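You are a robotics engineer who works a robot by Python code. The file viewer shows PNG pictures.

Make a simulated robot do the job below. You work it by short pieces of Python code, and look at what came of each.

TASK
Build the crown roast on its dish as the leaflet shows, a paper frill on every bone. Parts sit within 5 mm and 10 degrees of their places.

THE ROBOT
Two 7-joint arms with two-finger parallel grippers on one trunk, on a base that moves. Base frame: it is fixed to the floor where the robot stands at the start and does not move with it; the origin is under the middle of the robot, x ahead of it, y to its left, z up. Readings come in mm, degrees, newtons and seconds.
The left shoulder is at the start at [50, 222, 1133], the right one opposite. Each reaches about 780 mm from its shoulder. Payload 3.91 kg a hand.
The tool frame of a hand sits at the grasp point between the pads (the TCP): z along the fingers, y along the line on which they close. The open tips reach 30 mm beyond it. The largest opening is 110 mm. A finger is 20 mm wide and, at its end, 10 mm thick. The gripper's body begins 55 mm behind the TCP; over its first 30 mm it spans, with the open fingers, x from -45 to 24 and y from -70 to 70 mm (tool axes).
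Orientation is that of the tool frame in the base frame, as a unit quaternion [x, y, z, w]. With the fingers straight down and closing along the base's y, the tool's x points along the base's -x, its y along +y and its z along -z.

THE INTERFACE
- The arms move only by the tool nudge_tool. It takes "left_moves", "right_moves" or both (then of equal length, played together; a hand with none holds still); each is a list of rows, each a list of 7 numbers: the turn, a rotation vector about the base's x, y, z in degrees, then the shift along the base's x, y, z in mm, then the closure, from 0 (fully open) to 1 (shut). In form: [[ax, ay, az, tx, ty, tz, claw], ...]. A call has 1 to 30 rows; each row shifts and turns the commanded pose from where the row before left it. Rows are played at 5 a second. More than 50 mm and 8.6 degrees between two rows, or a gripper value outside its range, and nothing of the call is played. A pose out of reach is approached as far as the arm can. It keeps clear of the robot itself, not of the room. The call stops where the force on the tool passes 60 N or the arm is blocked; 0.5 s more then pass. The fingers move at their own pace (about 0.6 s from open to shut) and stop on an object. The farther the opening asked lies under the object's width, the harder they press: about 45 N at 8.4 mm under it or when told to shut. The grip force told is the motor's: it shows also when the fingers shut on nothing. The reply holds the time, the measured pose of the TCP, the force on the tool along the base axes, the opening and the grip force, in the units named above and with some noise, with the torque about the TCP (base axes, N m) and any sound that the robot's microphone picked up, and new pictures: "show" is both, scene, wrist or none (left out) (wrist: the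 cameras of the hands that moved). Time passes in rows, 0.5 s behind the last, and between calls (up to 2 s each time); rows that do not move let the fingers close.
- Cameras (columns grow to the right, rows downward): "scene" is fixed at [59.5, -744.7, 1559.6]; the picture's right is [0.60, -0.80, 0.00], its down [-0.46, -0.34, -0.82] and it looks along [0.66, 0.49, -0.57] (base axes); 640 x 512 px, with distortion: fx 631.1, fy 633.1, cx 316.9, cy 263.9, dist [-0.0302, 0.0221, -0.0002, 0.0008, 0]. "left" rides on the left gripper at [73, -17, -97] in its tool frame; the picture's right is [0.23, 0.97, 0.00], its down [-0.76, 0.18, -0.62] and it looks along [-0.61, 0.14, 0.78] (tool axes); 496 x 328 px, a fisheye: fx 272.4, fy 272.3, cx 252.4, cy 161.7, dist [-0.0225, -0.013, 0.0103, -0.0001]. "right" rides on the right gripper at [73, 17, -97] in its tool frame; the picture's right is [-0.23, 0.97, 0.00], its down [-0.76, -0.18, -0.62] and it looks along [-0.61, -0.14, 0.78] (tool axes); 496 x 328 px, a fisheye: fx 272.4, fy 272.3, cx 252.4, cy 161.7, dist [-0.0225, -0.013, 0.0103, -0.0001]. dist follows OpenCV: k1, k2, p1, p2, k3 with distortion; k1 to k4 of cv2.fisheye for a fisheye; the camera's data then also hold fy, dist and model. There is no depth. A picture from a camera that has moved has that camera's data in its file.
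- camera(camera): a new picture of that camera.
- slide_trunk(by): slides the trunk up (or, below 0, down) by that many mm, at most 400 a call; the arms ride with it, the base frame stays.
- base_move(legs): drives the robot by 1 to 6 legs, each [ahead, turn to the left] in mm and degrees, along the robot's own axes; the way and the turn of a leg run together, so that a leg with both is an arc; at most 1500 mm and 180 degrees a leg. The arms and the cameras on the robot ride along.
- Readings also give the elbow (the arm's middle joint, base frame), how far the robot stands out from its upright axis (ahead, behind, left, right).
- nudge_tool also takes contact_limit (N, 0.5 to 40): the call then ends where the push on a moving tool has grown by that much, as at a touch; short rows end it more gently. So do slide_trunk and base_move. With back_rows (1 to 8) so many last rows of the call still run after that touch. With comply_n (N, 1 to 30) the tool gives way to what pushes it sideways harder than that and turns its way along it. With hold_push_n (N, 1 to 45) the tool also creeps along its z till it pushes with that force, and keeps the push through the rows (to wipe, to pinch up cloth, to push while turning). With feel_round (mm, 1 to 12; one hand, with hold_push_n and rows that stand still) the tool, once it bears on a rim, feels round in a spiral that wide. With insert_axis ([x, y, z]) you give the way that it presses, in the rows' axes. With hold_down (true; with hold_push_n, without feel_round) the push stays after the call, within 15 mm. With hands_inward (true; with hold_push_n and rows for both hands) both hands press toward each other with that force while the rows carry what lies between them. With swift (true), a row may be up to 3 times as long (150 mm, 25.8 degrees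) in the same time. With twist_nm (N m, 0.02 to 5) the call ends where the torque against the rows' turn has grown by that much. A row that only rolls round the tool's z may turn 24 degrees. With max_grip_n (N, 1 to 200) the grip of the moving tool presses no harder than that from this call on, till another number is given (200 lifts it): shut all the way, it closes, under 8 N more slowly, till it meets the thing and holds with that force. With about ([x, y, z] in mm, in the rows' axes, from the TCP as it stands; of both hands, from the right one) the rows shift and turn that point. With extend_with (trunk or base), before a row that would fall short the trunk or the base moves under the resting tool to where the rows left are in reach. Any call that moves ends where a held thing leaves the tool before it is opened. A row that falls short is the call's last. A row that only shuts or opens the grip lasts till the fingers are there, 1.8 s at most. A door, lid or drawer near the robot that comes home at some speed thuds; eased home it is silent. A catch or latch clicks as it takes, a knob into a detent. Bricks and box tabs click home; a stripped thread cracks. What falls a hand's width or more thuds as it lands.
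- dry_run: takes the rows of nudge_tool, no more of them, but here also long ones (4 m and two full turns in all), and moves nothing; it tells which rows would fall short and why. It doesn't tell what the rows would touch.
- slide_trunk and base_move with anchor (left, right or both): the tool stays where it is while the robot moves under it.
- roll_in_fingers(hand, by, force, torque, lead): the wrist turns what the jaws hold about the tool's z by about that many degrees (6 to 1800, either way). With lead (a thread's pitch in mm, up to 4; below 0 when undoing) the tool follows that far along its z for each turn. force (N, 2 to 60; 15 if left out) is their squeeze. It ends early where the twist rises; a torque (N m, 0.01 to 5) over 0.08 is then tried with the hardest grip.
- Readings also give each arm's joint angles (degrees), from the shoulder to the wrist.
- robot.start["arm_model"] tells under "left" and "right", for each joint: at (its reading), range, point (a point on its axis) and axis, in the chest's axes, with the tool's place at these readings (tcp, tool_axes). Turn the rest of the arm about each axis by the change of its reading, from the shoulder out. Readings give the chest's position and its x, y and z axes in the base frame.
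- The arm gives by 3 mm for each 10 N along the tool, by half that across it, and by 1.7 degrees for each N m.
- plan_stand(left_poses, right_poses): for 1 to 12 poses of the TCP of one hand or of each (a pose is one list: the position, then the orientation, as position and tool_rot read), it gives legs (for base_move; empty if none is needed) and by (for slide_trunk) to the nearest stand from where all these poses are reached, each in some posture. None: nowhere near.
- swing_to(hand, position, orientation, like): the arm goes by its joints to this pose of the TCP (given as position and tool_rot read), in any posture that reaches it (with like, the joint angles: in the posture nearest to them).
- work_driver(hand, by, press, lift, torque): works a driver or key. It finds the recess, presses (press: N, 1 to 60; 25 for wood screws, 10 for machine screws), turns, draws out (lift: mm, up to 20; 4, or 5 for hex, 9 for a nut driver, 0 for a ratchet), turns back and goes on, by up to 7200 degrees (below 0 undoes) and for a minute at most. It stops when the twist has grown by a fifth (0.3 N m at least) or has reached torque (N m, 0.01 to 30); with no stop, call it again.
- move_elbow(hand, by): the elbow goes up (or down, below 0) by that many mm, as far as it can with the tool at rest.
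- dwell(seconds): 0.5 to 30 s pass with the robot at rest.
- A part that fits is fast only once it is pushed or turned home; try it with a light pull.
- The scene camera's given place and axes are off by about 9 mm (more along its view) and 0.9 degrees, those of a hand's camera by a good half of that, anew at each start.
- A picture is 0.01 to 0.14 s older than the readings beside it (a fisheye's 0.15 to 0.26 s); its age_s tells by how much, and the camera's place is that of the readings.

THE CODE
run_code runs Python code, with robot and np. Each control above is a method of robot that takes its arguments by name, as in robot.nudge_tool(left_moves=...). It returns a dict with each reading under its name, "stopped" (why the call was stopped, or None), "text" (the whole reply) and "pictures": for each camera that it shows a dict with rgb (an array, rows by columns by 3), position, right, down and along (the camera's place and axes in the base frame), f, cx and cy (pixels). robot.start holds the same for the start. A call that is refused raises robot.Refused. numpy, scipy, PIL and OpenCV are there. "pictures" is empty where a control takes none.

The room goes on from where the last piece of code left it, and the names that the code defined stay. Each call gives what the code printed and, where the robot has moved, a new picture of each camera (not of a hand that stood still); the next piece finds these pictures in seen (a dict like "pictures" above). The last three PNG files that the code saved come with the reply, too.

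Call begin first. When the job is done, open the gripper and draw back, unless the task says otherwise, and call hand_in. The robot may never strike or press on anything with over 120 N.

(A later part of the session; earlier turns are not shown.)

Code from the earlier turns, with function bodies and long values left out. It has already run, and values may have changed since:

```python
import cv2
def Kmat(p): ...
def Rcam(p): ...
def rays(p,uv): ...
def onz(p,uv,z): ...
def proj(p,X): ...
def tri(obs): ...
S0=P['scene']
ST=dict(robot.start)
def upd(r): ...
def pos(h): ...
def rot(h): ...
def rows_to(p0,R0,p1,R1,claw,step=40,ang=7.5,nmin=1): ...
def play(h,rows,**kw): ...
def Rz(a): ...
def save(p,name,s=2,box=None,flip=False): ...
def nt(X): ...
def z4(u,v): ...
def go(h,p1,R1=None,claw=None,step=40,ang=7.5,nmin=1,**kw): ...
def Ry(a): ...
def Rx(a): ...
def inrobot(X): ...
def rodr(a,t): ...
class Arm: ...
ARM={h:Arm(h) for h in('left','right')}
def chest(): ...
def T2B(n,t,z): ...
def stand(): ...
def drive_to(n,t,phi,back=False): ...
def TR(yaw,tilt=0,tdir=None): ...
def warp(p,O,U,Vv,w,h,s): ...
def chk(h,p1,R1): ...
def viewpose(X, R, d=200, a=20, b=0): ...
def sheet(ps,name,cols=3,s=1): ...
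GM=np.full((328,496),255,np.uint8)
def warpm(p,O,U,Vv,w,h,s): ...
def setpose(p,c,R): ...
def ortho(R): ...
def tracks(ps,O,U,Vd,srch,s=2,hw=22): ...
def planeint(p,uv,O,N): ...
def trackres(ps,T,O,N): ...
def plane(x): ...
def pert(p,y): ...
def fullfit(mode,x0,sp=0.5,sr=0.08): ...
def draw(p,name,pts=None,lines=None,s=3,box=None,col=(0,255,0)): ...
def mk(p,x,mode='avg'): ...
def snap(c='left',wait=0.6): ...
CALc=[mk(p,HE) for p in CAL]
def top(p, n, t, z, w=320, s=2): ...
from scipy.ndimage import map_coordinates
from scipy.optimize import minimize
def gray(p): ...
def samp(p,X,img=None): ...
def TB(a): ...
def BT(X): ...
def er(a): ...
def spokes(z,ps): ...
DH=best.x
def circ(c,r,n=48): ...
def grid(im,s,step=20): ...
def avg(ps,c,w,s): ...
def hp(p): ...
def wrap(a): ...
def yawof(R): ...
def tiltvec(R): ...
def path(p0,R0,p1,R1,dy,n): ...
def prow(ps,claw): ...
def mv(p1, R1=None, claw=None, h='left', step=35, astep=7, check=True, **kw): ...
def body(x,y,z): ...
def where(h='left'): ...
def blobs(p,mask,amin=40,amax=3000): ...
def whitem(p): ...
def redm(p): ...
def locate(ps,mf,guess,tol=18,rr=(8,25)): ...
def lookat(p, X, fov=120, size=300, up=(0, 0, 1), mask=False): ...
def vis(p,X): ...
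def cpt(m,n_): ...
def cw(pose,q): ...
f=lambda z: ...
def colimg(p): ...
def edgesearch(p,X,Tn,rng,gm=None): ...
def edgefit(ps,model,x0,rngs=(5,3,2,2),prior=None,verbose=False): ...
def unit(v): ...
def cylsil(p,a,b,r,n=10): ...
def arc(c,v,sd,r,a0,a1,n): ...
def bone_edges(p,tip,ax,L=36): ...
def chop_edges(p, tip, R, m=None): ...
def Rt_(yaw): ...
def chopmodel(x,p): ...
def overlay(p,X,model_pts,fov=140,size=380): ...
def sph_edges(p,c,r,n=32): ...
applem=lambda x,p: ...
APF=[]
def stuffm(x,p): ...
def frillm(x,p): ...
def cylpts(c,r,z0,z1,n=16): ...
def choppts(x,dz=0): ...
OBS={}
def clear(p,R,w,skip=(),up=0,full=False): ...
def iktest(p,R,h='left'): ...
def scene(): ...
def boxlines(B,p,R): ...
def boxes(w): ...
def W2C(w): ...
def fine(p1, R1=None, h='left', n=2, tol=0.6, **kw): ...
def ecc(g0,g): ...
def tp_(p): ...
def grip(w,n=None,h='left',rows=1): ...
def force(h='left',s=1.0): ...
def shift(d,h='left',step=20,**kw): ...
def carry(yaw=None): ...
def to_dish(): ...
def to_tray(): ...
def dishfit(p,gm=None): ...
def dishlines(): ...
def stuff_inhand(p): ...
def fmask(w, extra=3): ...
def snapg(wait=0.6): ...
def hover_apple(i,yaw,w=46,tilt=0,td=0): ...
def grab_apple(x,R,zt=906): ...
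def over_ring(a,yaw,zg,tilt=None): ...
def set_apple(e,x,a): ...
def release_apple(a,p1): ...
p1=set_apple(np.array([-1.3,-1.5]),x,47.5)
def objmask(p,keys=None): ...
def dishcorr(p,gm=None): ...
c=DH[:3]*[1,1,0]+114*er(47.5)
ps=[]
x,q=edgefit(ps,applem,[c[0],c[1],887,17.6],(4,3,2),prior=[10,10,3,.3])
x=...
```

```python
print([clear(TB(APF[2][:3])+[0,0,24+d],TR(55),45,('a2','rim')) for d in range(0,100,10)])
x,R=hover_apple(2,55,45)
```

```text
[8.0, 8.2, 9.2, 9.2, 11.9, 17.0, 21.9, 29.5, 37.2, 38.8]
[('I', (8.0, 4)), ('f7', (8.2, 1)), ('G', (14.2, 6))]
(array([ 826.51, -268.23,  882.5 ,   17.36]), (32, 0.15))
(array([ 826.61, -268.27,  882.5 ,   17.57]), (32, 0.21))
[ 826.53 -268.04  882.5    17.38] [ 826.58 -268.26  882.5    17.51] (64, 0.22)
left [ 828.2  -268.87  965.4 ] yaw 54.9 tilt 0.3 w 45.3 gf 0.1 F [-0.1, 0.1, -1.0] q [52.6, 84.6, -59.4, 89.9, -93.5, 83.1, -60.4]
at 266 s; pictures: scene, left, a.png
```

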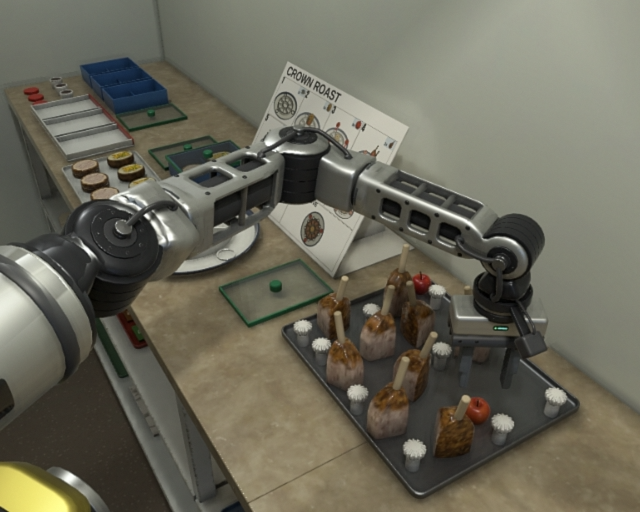

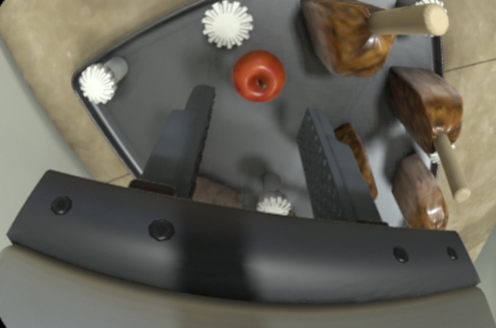

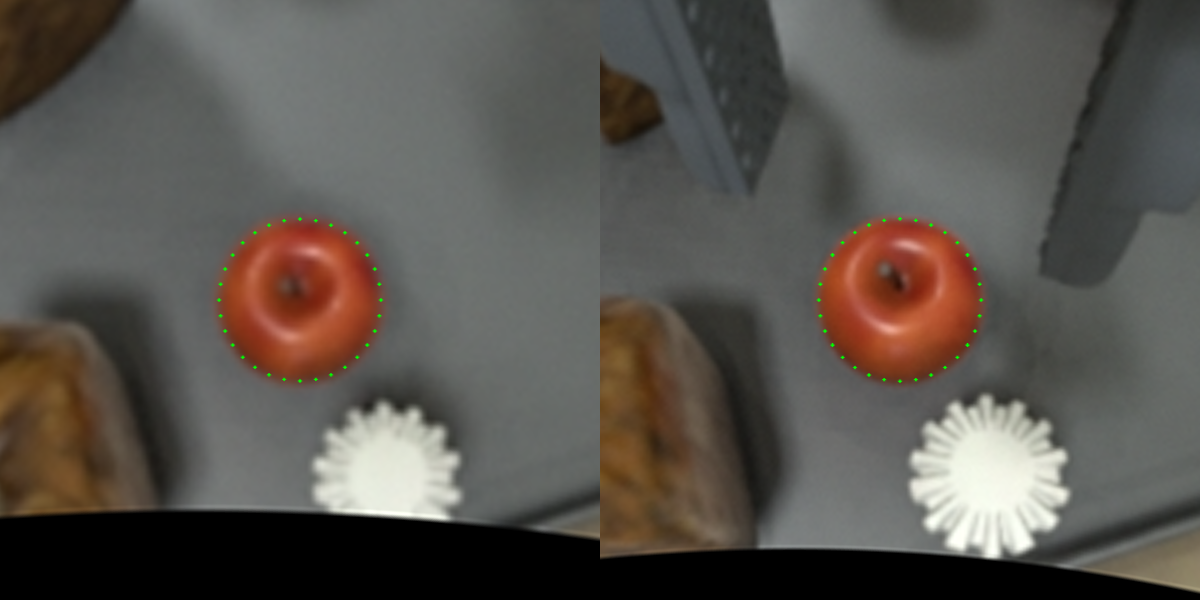

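```python
zg=grab_apple(x,R)
```

```text
seen [-0.53 -0.24  0.  ] (32, 0.28) [ 0.49 -0.27 19.61]
left [ 826.33 -266.81  905.9 ] yaw 55.0 tilt 0.3 w 45.3 gf 0.1 F [0.4, 0.0, -0.4] q [46.8, 81.7, -62.7, 86.8, -94.9, 74.4, -60.8]
left [ 826.56 -267.14  906.1 ] yaw 55.3 tilt 0.1 w 34.6 gf 7.4 F [-0.1, -0.5, -0.3] q [46.8, 81.7, -62.7, 86.8, -94.9, 74.4, -60.4]
[-0.32 -0.02  0.2 ] 905.946126034323
left [ 824.84 -268.24  925.8 ] yaw 55.3 tilt 0.2 w 34.6 gf 8.4 F [-0.3, 0.1, 0.2] q [53.1, 83.6, -65.1, 88.9, -93.6, 78.2, -59.9]
at 275 s; pictures: scene, left, a.png
```

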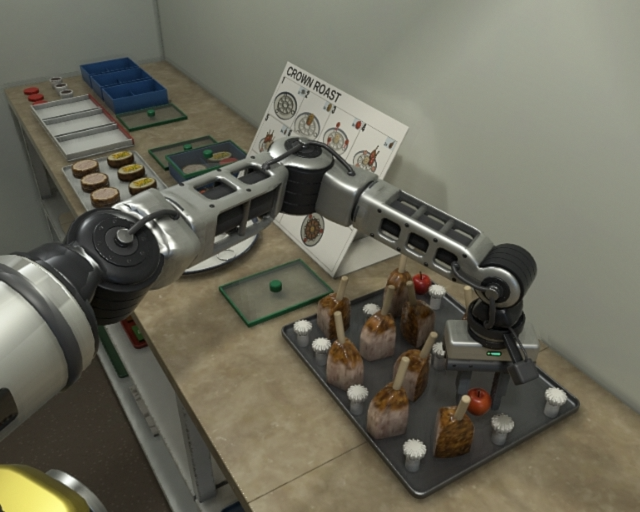

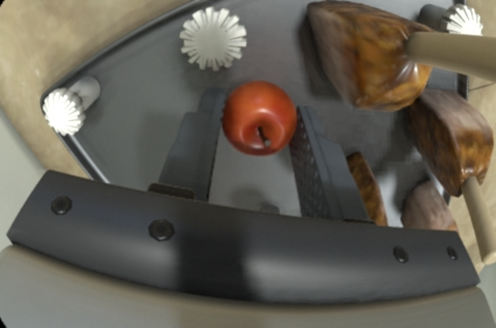

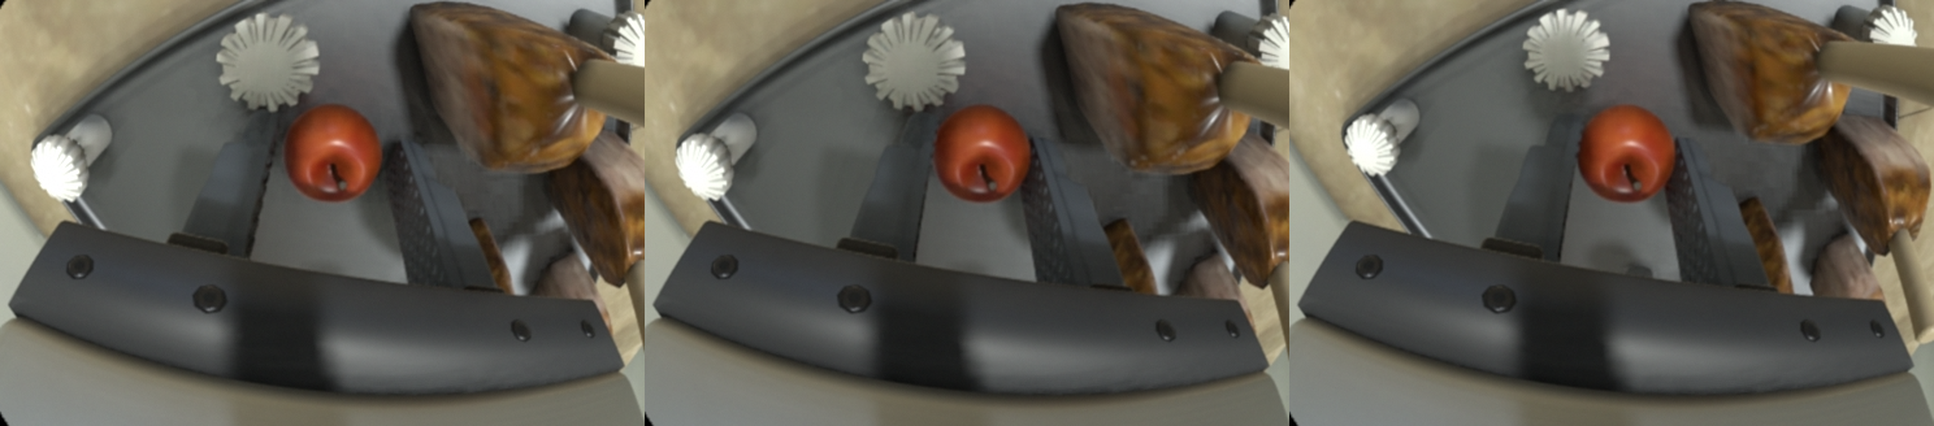

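```python
del OBS['a2']
def ring_err(a,off):
    p=snapg();ac=BT(p['tp']-off);x,q=edgefit([p],applem,[*ac,17.6],(4,3,2),prior=[10,10,.05,.3])
    gm=objmask(p);u=proj(p,TB(x[:3]))[0];cv2.circle(gm,(int(u[0]),int(u[1])),44,0,-1);d=dishfit(p,gm)
    e=x[:2]-(DH[:2]+114*er(a)[:2]+0.5*d[0][:2]);print('dish',d,'err',e,x[2],ST['left_joint angles'])
    draw(p,'b.png',applem(x,p)[0],dishlines()+[TB(circ(DH[:3]*[1,1,0]+114*er(a)+[0,0,873.5],17))],3,(50,0,450,230));return e,x
shift((0,0,90),step=20);carry(120);to_dish();e,x=over_ring(167.5,167.5,zg)
off=np.array([0,0,zg-882.3])
shift((-e[0],-e[1],894-x[2]),step=6,contact_limit=2.5);e,x=ring_err(167.5,off)
```

```text
legs [[0.0, -30.333438802482476], [-348.1801087734914, 0.0], [0.0, 55.320463088063775]] stand [198.69 151.54 -36.94]
in hand [ 1.23 -0.07  0.  ] (20, 0.34) dish (array([-2.34, -1.75, -1.48]), 18, 138) err [4.44 2.06] 908.9178546302537
dish (array([-1.91, -3.74, -2.79]), 14, 137) err [-1.16  1.39] 894.8568355279169 [68.5, 130.0, -107.3, 139.7, -108.3, 57.8, 37.2]
at 293 s; pictures: scene, right, left, a.png, b.png
```

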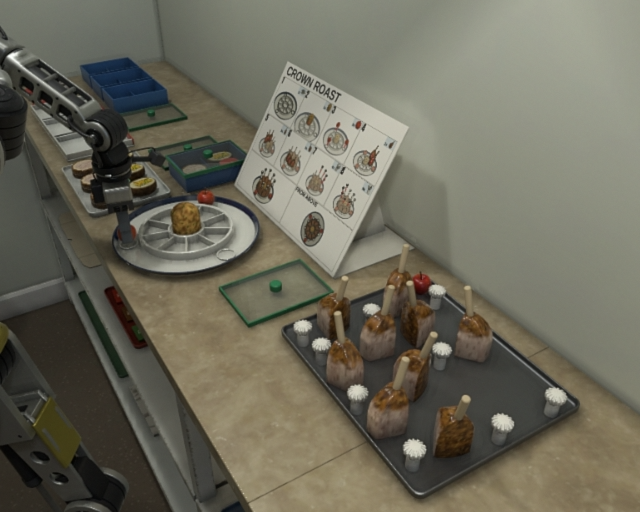

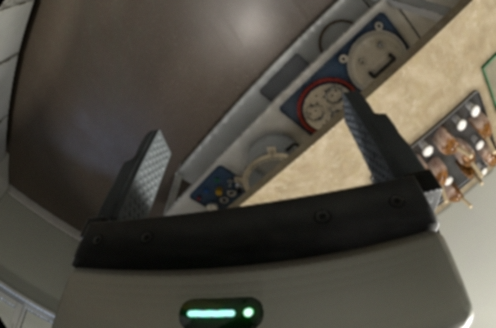

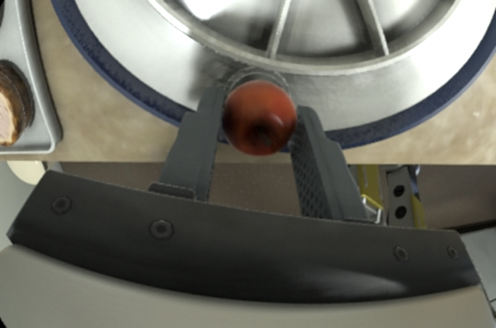

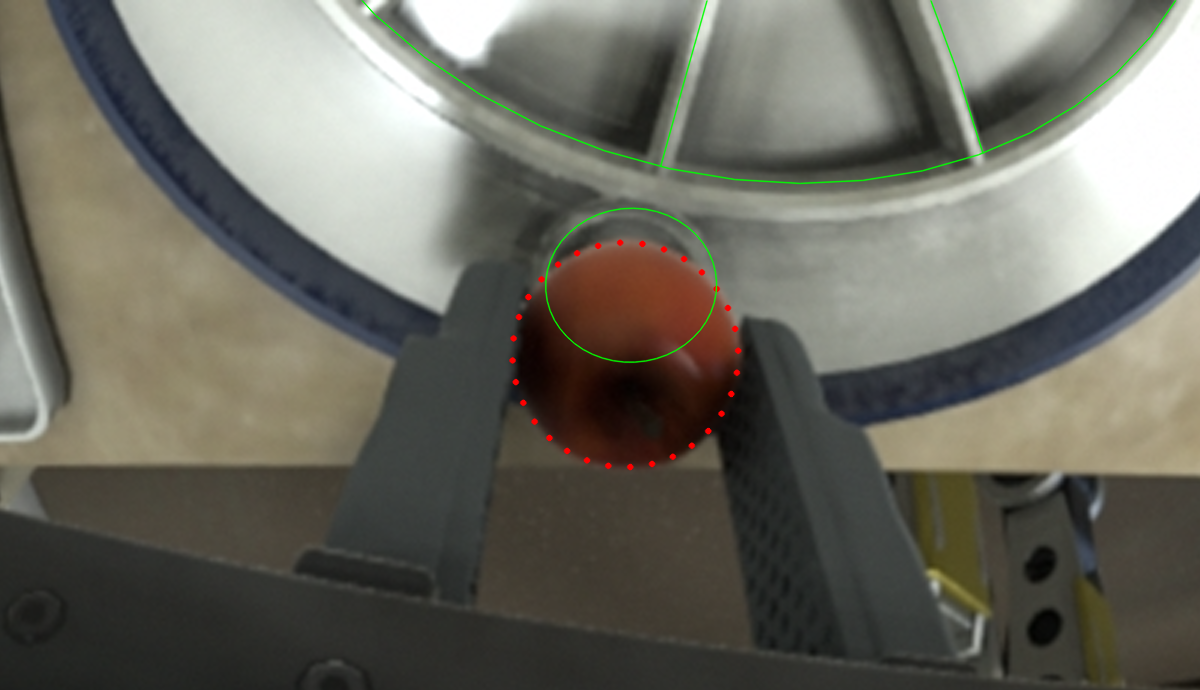

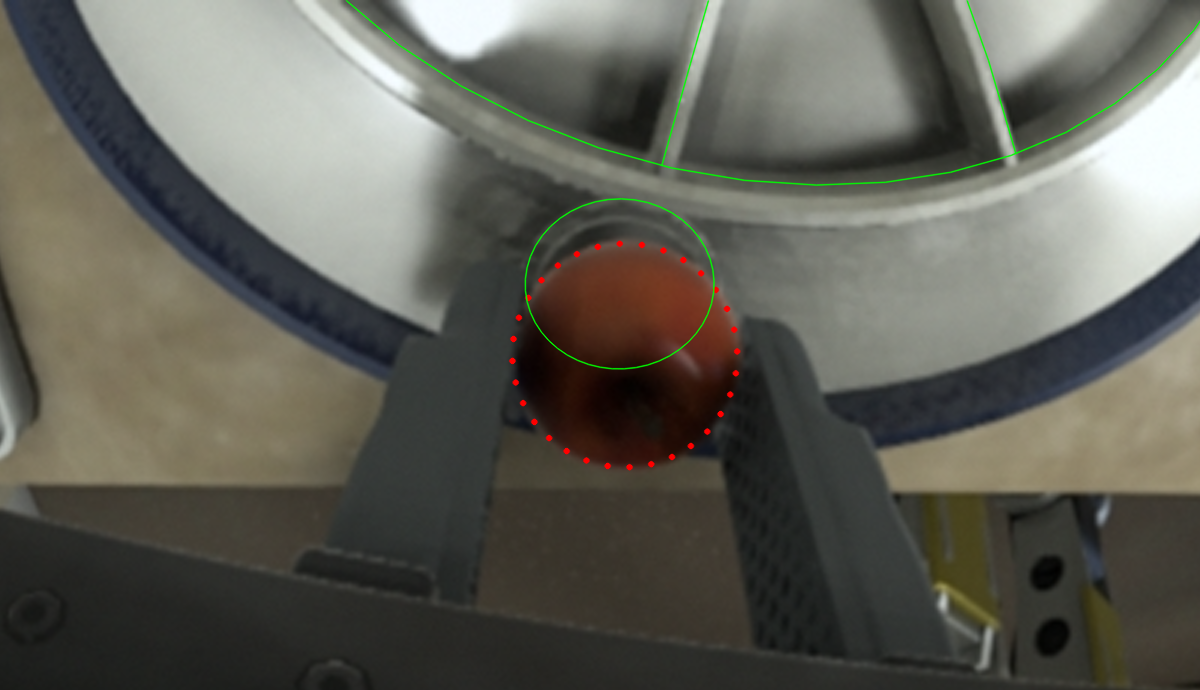

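```python
def dishfit(p,gm=None):
    gm=GM if gm is None else gm
    A=DH[3]+40*np.arange(9);rr=np.linspace(44,82,14);c0=np.array([0,0,DH[2]])
    C=(c0+er(A)[:,None]*rr[None,:,None]).reshape(-1,3);Tn=np.repeat(er(A+90),14,0)
    A2=(A[:,None]+np.linspace(8,32,7)).ravel();E=er(A2)
    def sp(y):
        o=np.array([DH[0]+y[0],DH[1]+y[1],0]);g=lambda Q:samp(p,TB(Q+o))[0]
        a=g(C+0.8*Tn)+g(C-0.8*Tn)-g(C+2.6*Tn)-g(C-2.6*Tn)
        b=g(c0+88.2*E)-g(c0+86.2*E)
        return np.r_[a,b]
    uv=proj(p,TB(np.r_[C,c0+87*E]+[DH[0],DH[1],0]));m=map_coordinates(gm,[uv[:,1],uv[:,0]],order=0)>0
    s=minimize(lambda y:-(sp(y)*m).sum()+30*(y@y),[0,0],method='Nelder-Mead',options=dict(initial_simplex=np.array([[0,0],[1,0],[0,1.]]),xatol=0.02,fatol=1));return np.r_[s.x,0],int(m.sum()),round(-s.fun/max(1,m.sum()))
print([dishfit(p)[0][:2] for p in CALc])
def ring_err(a,off):
    p=snapg();ac=BT(p['tp']-off);x,q=edgefit([p],applem,[*ac,17.6],(4,3,2),prior=[10,10,.05,.3])
    gm=objmask(p);u=proj(p,TB(x[:3]))[0];cv2.circle(gm,(int(u[0]),int(u[1])),44,0,-1);d=dishfit(p,gm)
    e=x[:2]-(DH[:2]+114*er(a)[:2]+0.7*d[0][:2]);print('dish',d,'err',e,x[2])
    draw(p,'b.png',applem(x,p)[0],dishlines()+[TB(circ(DH[:3]*[1,1,0]+114*er(a)+[0,0,873.5],17))],3,(50,0,450,230));return e,x
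e,x=ring_err(167.5,off);shift((-e[0],-e[1],890-x[2]),step=2,contact_limit=2);e,x=ring_err(167.5,off)
if np.linalg.norm(e)>1: shift((-e[0],-e[1],0))
r=shift((0,0,-7),step=1,contact_limit=2);where();e,x=ring_err(167.5,off);p1=snapg()
```

```text
[array([ 0.47, -0.19]), array([-0.38, -0.91]), array([-0.1 ,  0.15]), array([-0.77, -0.29]), array([0.1 , 0.22]), array([0.11, 0.42])]
dish (array([-1.65,  0.21,  0.  ]), 35, 80) err [-0.96 -0.54] 894.8530214362057
dish (array([-1.32, -0.77,  0.  ]), 37, 81) err [ 0.33 -0.83] 890.5438787545828
STOPPED: stopped in row 7 (left hand): the force on the tool changed by as much as was asked; the commanded pose now lies on the row's line, as far along as the tool got
left [555.07 420.95 909.4 ] yaw 167.3 tilt 0.3 w 34.6 gf 7.9 F [-0.8, 0.1, -0.2] q [68.5, 128.5, -109.2, 138.6, -109.9, 56.4, 38.2]
dish (array([-0.98,  0.87,  0.  ]), 37, 74) err [-0.4   0.05] 885.6131467045246
at 298 s; pictures: scene, left, b.png
```

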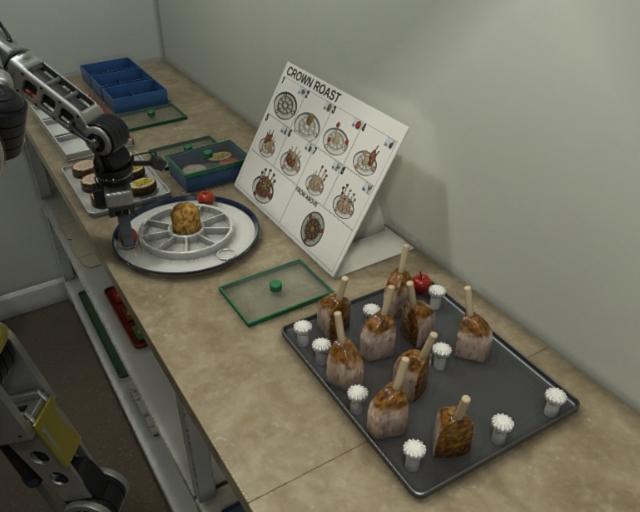

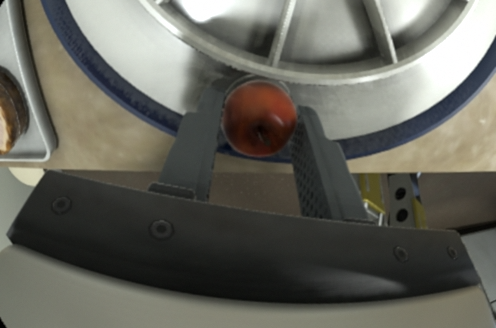

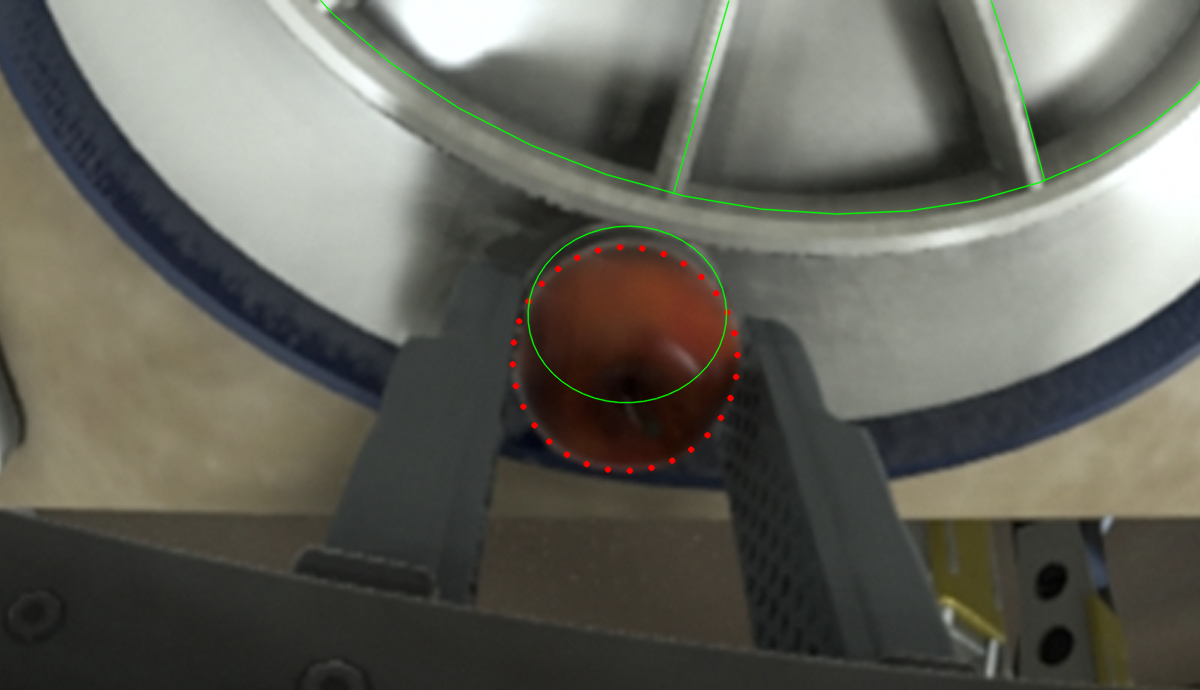

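```python
release_apple(167.5,p1);carry(70);drive_to(195,-150,-62)
R=TR(42,5,315);print([clear(TB(APF[0][:3])-R.apply([0,0,24])+[0,0,d],R,45,('a0','rim')) for d in range(0,100,10)]);print(iktest(TB(APF[0][:3])-R.apply([0,0,24]),R))
```

```text
[555.96 419.94 886.88  17.4 ] (91, 0.33) [-0.56 -0.02]
legs [[0.0, -53.496839446262584], [300.4332510816967, 0.0], [0.0, 28.41882308157352]] stand [ 194.97 -152.72  -61.67]
[8.1, 8.1, 8.2, 9.3, 13.1, 13.1, 13.1, 13.1, 13.1, 13.1]
(array([  59.5 ,   95.43,  -93.35,   52.55,  -62.72,   61.45, -125.93]), np.float64(0.22874961590362433))
at 314 s; pictures: scene, right, left, a.png
```

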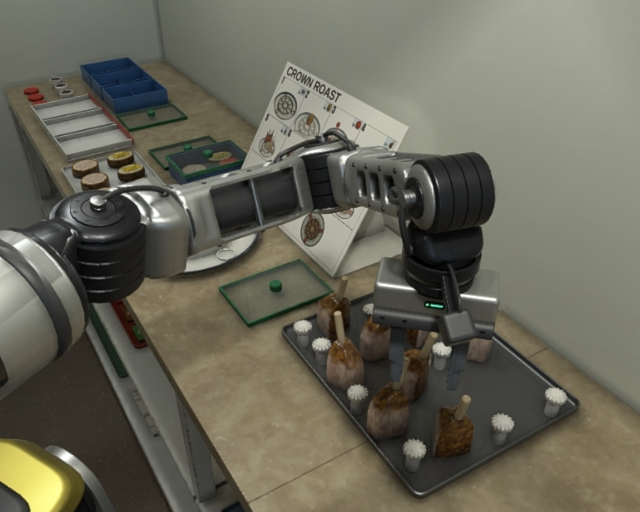

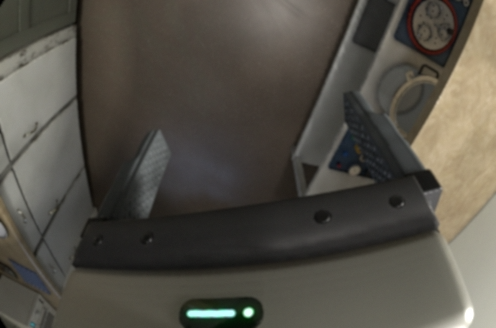

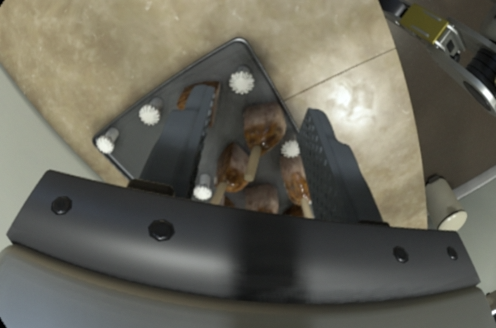

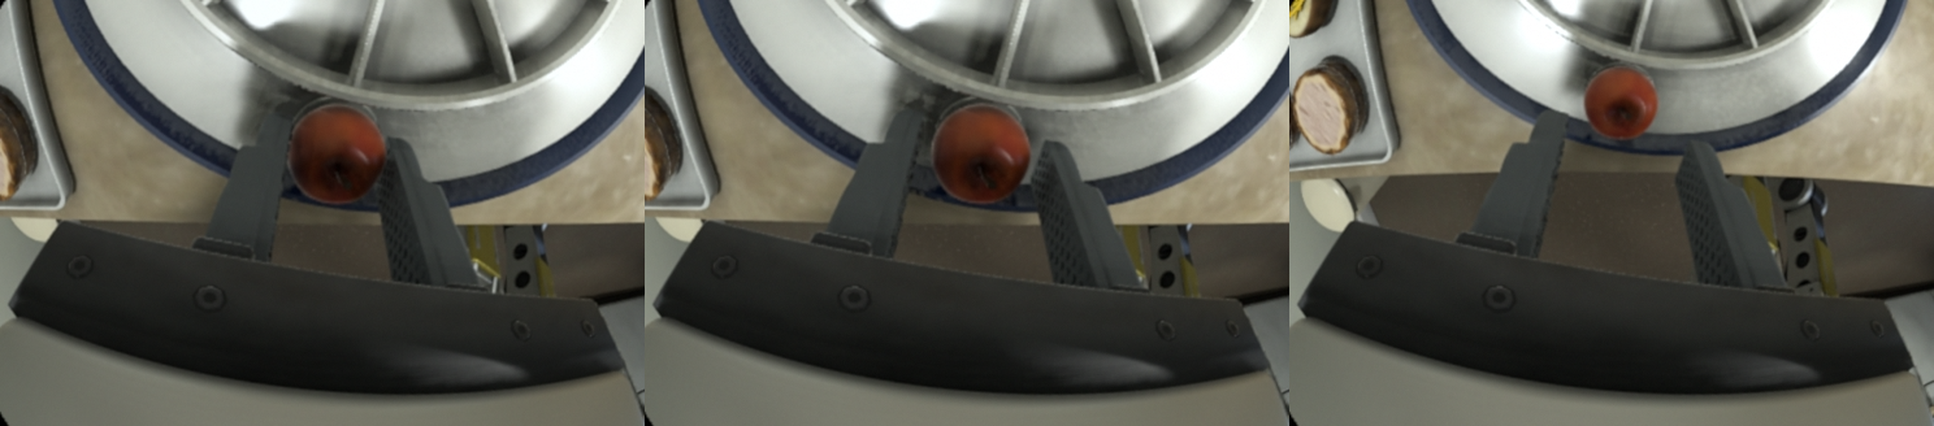

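```python
x,R=hover_apple(0,42,45,5,315);print(BT(ST['left_elbow']))
```

```text
[('rim', (-0.2, 3)), ('B', (8.1, 6)), ('f3', (8.2, 1))]
(array([949.82,   1.38, 882.42,  17.36]), (32, 0.22))
(array([948.71,   1.77, 882.42,  17.61]), (32, 0.3))
[949.28  -0.04 882.42  17.42] [948.92   1.74 882.42  17.64] (64, 0.42)
left [947.9    1.68 965.4 ] yaw 42.3 tilt 4.9 w 45.0 gf 0.1 F [-0.4, 0.0, -0.2] q [64.1, 100.2, -84.9, 56.7, -72.2, 71.2, -122.1]
[ 661.69   74.58 1219.3 ]
at 323 s; pictures: scene, left, a.png
```

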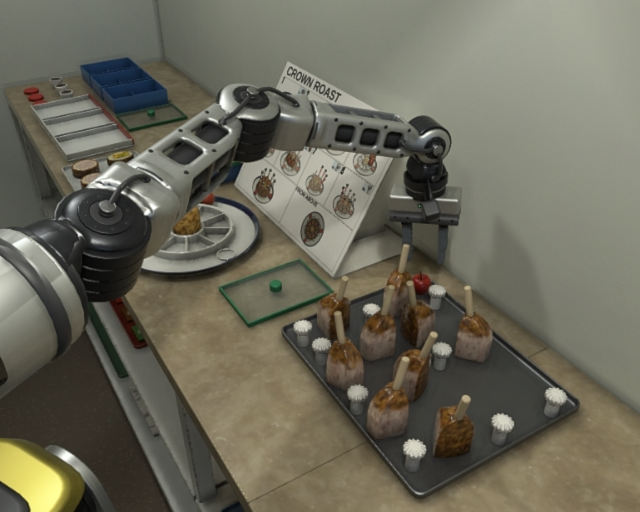

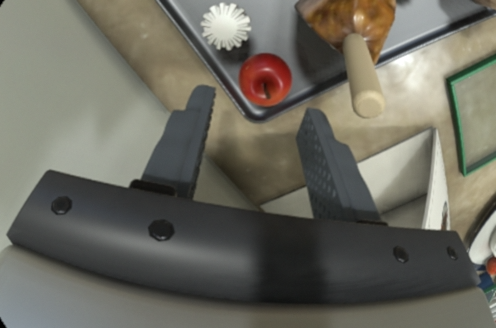

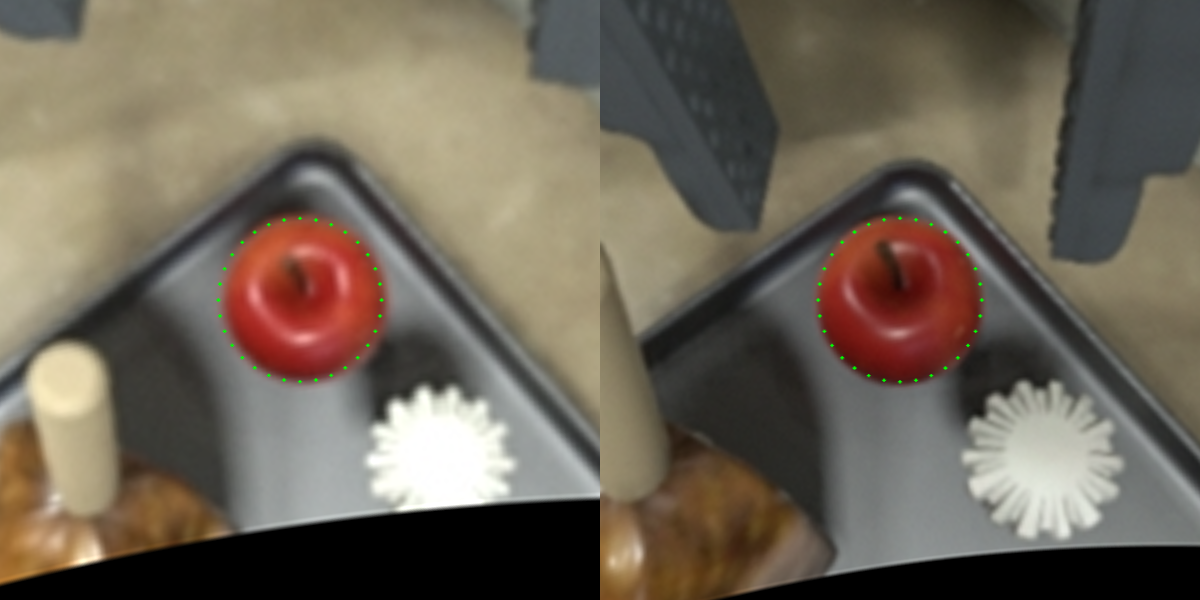

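```python
print(clear(TB(x[:3])-R.apply([0,0,25]),R,45,('a0',),full=True))
zg=grab_apple(x,R,907.3);Rg=rot('left')
```

```text
[('rim', (2.7, 3)), ('B', (9.0, 6)), ('f3', (9.1, 1))]
seen [-0.25 -2.18 -0.  ] (30, 0.27) [-0.32 -1.68 17.82]
left [947.81   3.04 905.2 ] yaw 42.3 tilt 4.9 w 45.0 gf 0.1 F [-0.5, 0.6, -0.4] q [60.2, 95.7, -94.5, 52.8, -62.4, 61.0, -126.0]
left [947.75   2.91 905.5 ] yaw 41.8 tilt 5.1 w 35.3 gf 9.5 F [0.1, -0.8, 0.4] q [60.2, 95.8, -94.4, 52.8, -62.4, 61.1, -126.4]
[-0.42 -0.59  0.2 ] 905.6612788072631
left [946.72   1.98 926.4 ] yaw 41.8 tilt 5.0 w 35.3 gf 8.9 F [-0.6, -0.4, 0.2] q [61.0, 97.8, -90.7, 54.8, -66.0, 64.3, -124.7]
at 332 s; pictures: scene, left, a.png
```

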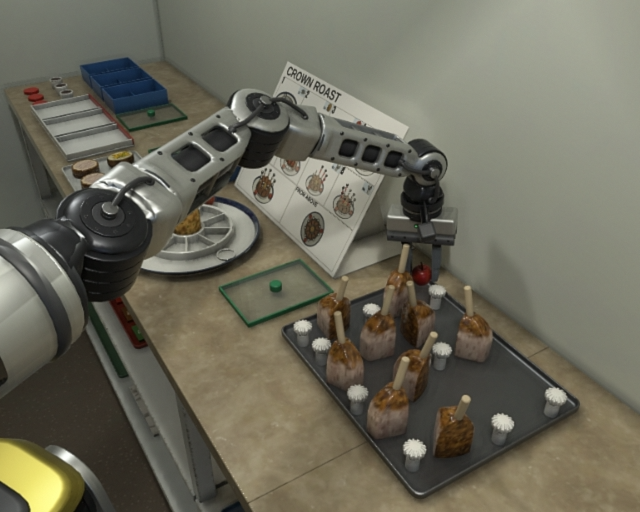

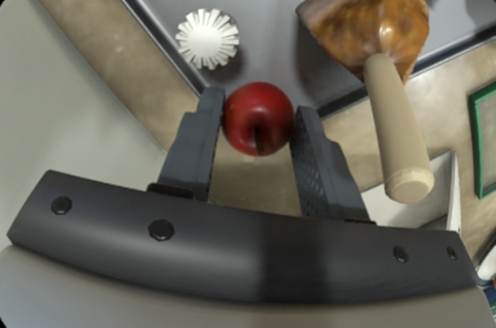

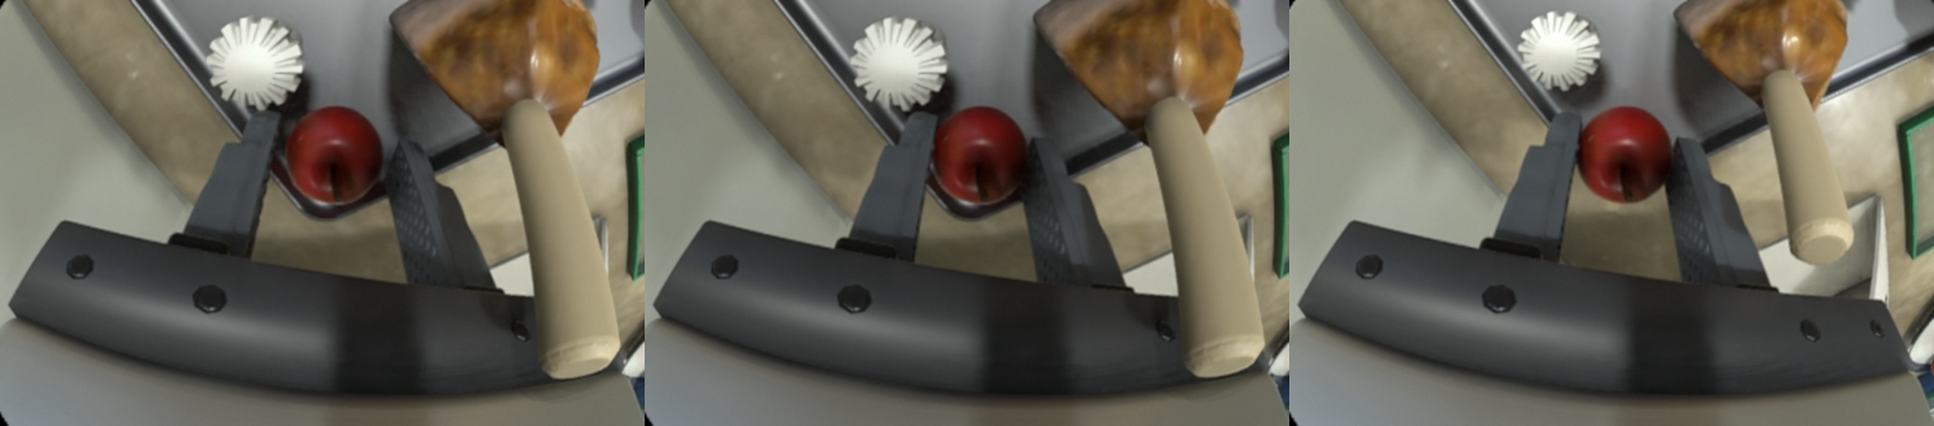

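```python
del OBS['a0']
shift((0,0,60),step=15);shift((0,0,60),step=30)
def carryR(R):
    q=pos('left');q[2]=max(q[2],1095)
    if q[2]-pos('left')[2]>5: mv(q)
    mv(body(400,330,1100),R)
Rp=Rz(107.5-yawof(Rg))*Rg
carryR(Rz(40)*Rg);to_dish();off=-Rp.apply([0,0,1])*(zg-882.3);a=-72.5;c=DH[:3]*[1,1,0]+114*er(a)
mv(TB(c+[0,0,1000])+off,Rp);mv(TB(c+[0,0,909])+off,Rp,step=20);e,x=ring_err(a,off)
shift((-e[0],-e[1],896-x[2]),step=6,contact_limit=2.5);e,x=ring_err(a,off)
shift((-e[0],-e[1],891-x[2]),step=2,contact_limit=2);e,x=ring_err(a,off)
```

```text
legs [[0.0, -28.321616845943026], [-305.43004051960656, 0.0], [0.0, 54.9689950914435]] stand [194.2  150.12 -35.38]
dish (array([ 0.28, -0.69,  0.  ]), 16, 61) err [-1.   -0.16] 906.7168222614052
dish (array([ 0.27, -0.47,  0.  ]), 14, 49) err [0.81 0.36] 896.625847509638
dish (array([0.68, 0.05, 0.  ]), 15, 31) err [-0.1  -1.16] 890.9867126005935
at 350 s; pictures: scene, right, left, b.png
```

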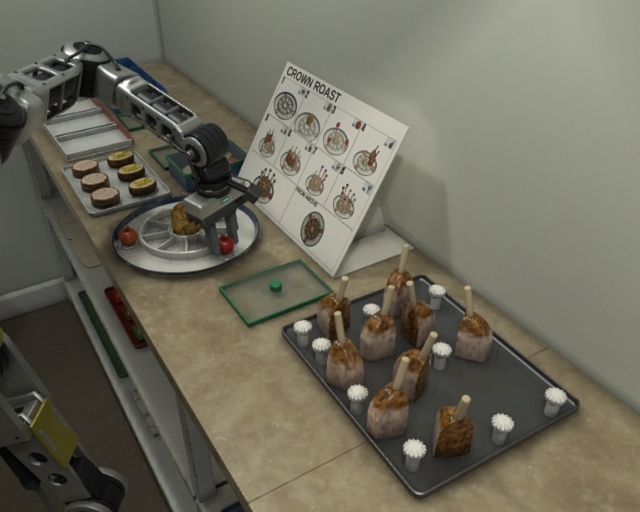

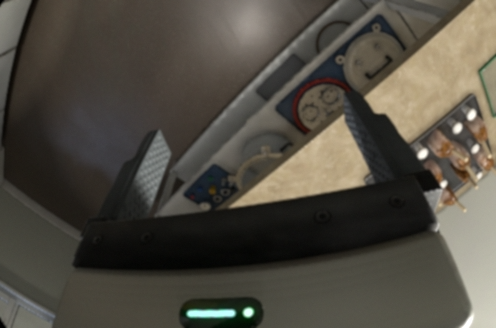

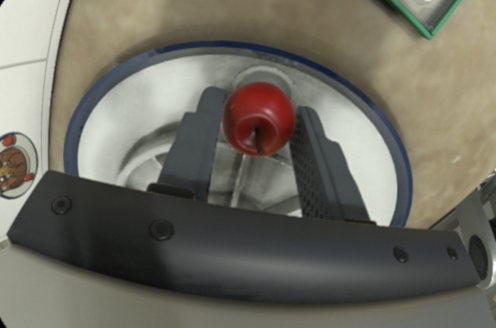

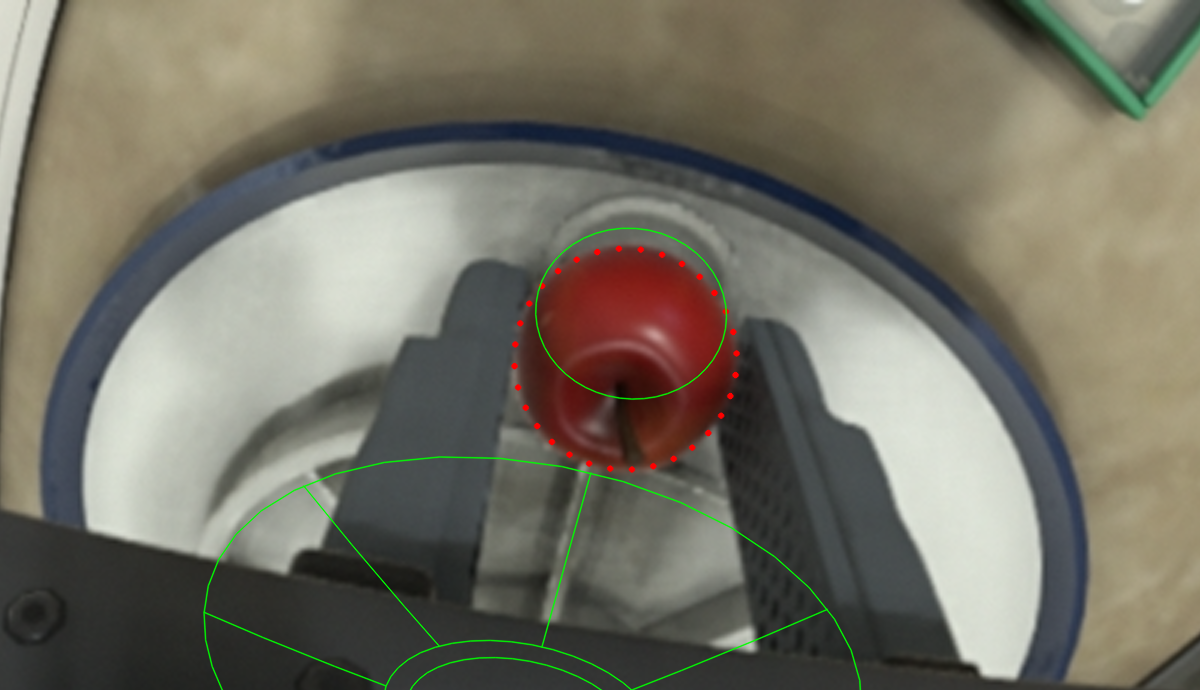

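```python
def rimm(x,p,r=None):
    X,Tn=arc(T2B(x[0],x[1],x[2]),np.array([1.,0,0]),np.array([0,1.,0]),x[3],0,356,90);return X,Tn,np.ones(90)
RI,q=edgefit(CALc,rimm,[DH[0],DH[1],871,134],(5,3,2,2));print(RI,q)
RO,q=edgefit(CALc,rimm,[DH[0],DH[1],878,146],(5,3,2,2));print(RO,q)
p=snapg();print(edgefit([p],rimm,RI,(5,3,2,2),prior=[100,100,.01,.01]),edgefit([p],rimm,RO,(5,3,2,2),prior=[100,100,.01,.01]))
draw(p,'a.png',None,dishlines()+[TB(circ(DH[:3],93)),TB(circ(RI[:3],RI[3],120)),TB(circ(RO[:3],RO[3],120))]+[TB(circ(DH[:3]*[1,1,0]+114*er(a)+[0,0,z],r_)) for z,r_ in[(873.5,16),(873.5,19),(870.5,19)]],4,(50,0,450,230));
im=warp(p,TB(c+[30,30,873.5]),T2B(0,-1,0),T2B(-1,0,0),60,60,10);cv2.circle(im,(300,300),170,(0,255,0),1)
im2=warp(CALc[5],TB(c+[30,30,873.5]),T2B(0,-1,0),T2B(-1,0,0),60,60,10);cv2.circle(im2,(300,300),170,(0,255,0),1)
im3=warp(CALc[1],TB(c+[30,30,873.5]),T2B(0,-1,0),T2B(-1,0,0),60,60,10);cv2.circle(im3,(300,300),170,(0,255,0),1)
sheet([im,im2,im3],'b.png',3)
```

```text
[667.94 395.55 870.08 135.01] (302, 0.34)
[667.55 395.4  877.7  145.  ] (275, 0.33)
(array([668.31, 392.1 , 870.08, 135.01]), (37, 0.42)) (array([667.38, 395.79, 877.7 , 145.  ]), (27, 0.46))
at 351 s; pictures: scene, a.png, b.png
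```

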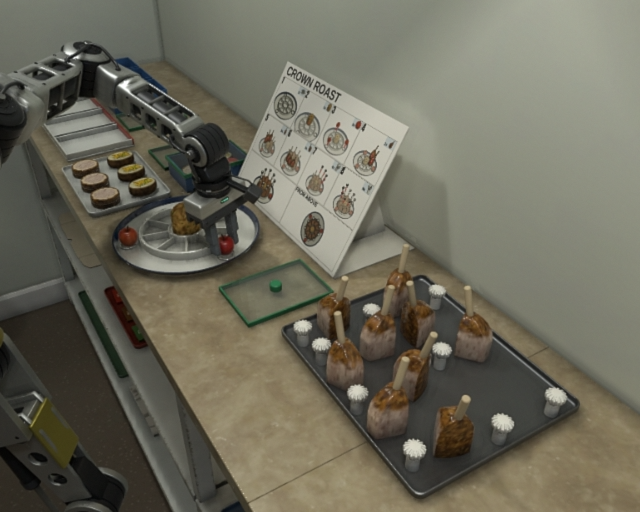

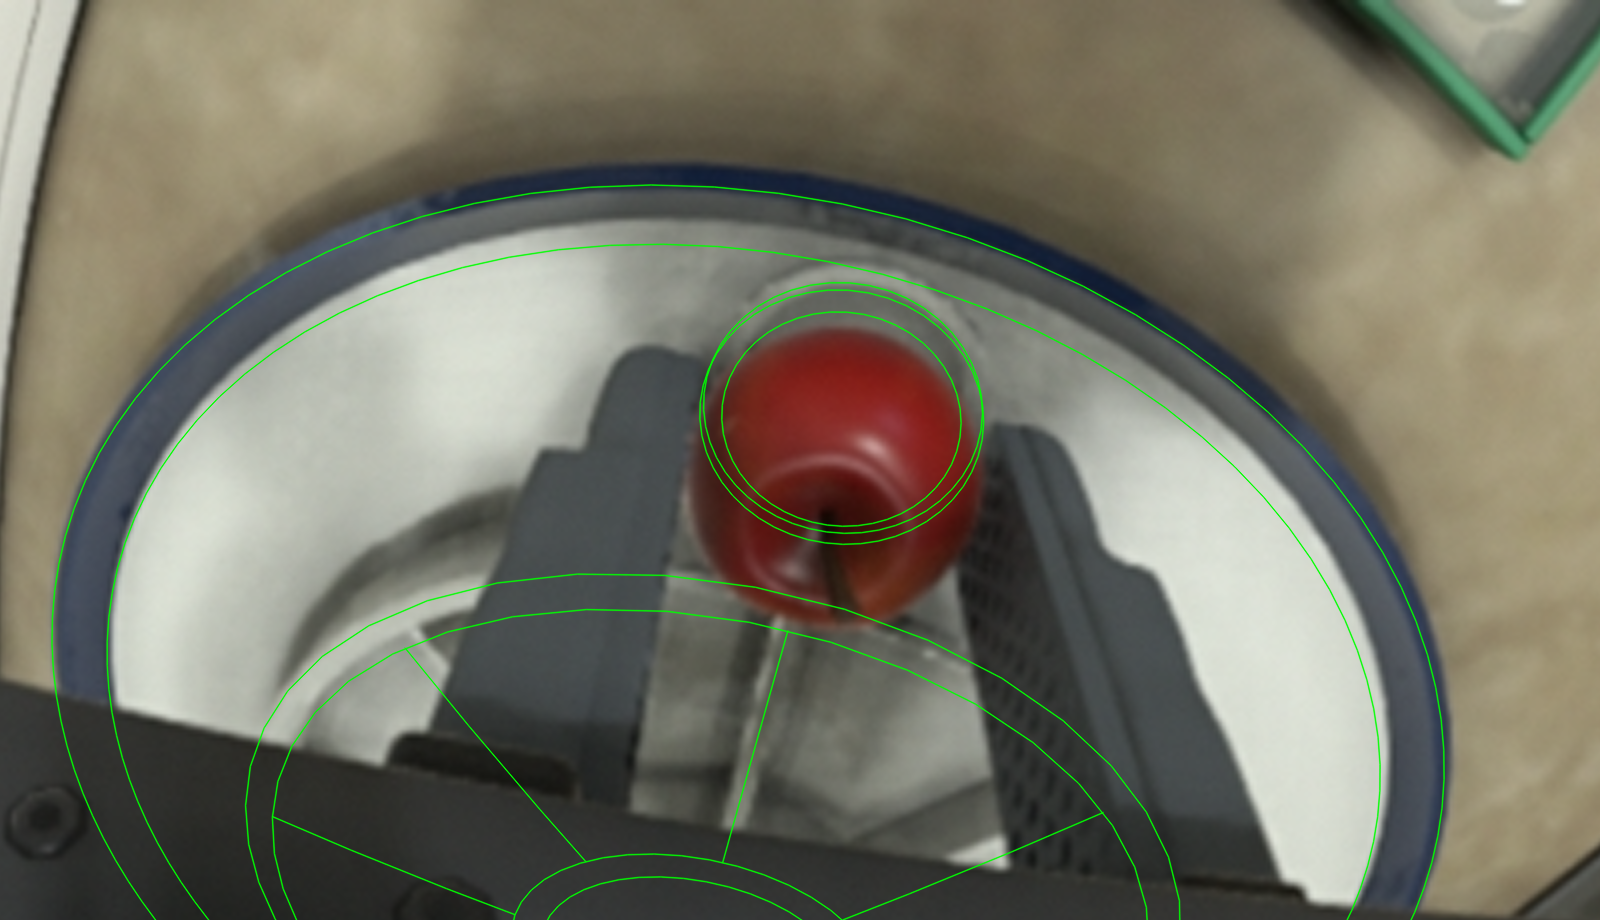

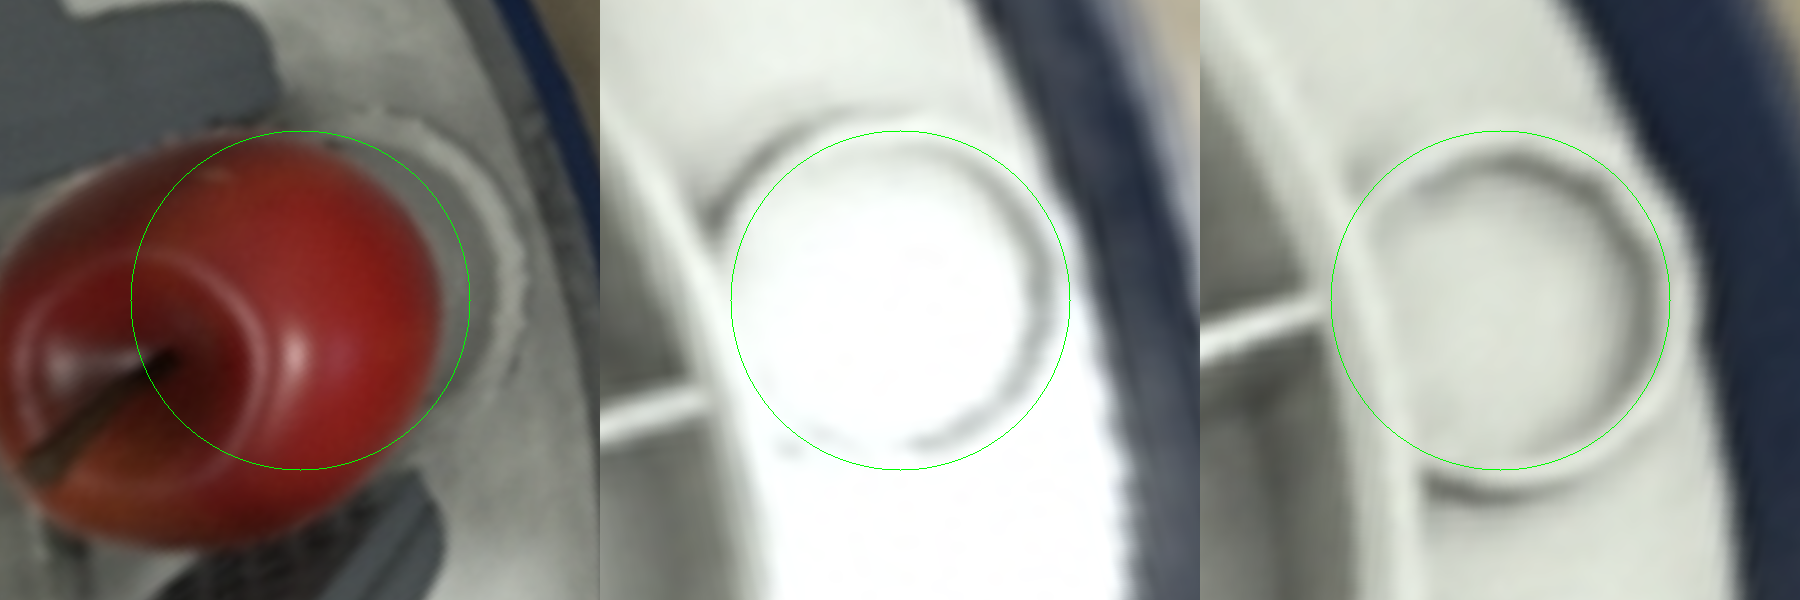

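```python
ps=scene()
def g32(p,b): return cv2.GaussianBlur(cv2.cvtColor(p['rgb'],cv2.COLOR_RGB2GRAY).astype(np.float32),(0,0),0.7)[b[1]:b[3],b[0]:b[2]]
for b in[(125,258,220,285),(243,215,266,250),(215,255,300,328),(380,440,470,505)]: print(b,ecc(g32(S0,b),g32(ps,b)))
print(proj(ps,T2B(560,300,875))-proj(ps,T2B(560,303.4,875)))
c_,A=chest();xf,Rf,_,_=ARM['left'].fk(ST['left_joint angles']);print(BT(c_+A@xf-pos('left')),ST['left_joint angles'],stand(),ST['robot x, y, heading'],ST['chest position'])
draw(ps,'a.png',pos('left')+rot('left').apply([0,0,23.4]),boxlines(boxes(35.3),pos('left'),rot('left')),8,(160,150,270,280));
```

```text
(125, 258, 220, 285) [ 0.07 -0.  ]
(243, 215, 266, 250) [ 0.03 -0.37]
(215, 255, 300, 328) [-0.11 -0.05]
(380, 440, 470, 505) [0.02 0.02]
[[0.63 0.91]]
[ 0.06 -1.08 -0.66] [51.8, 86.8, -70.8, 118.0, -106.4, 74.4, -3.3] [194.55 150.05 -35.35] [234.2, 72.1, -56.4] [235.6, 69.7, 1201.5]
at 351 s; pictures: a.png
```

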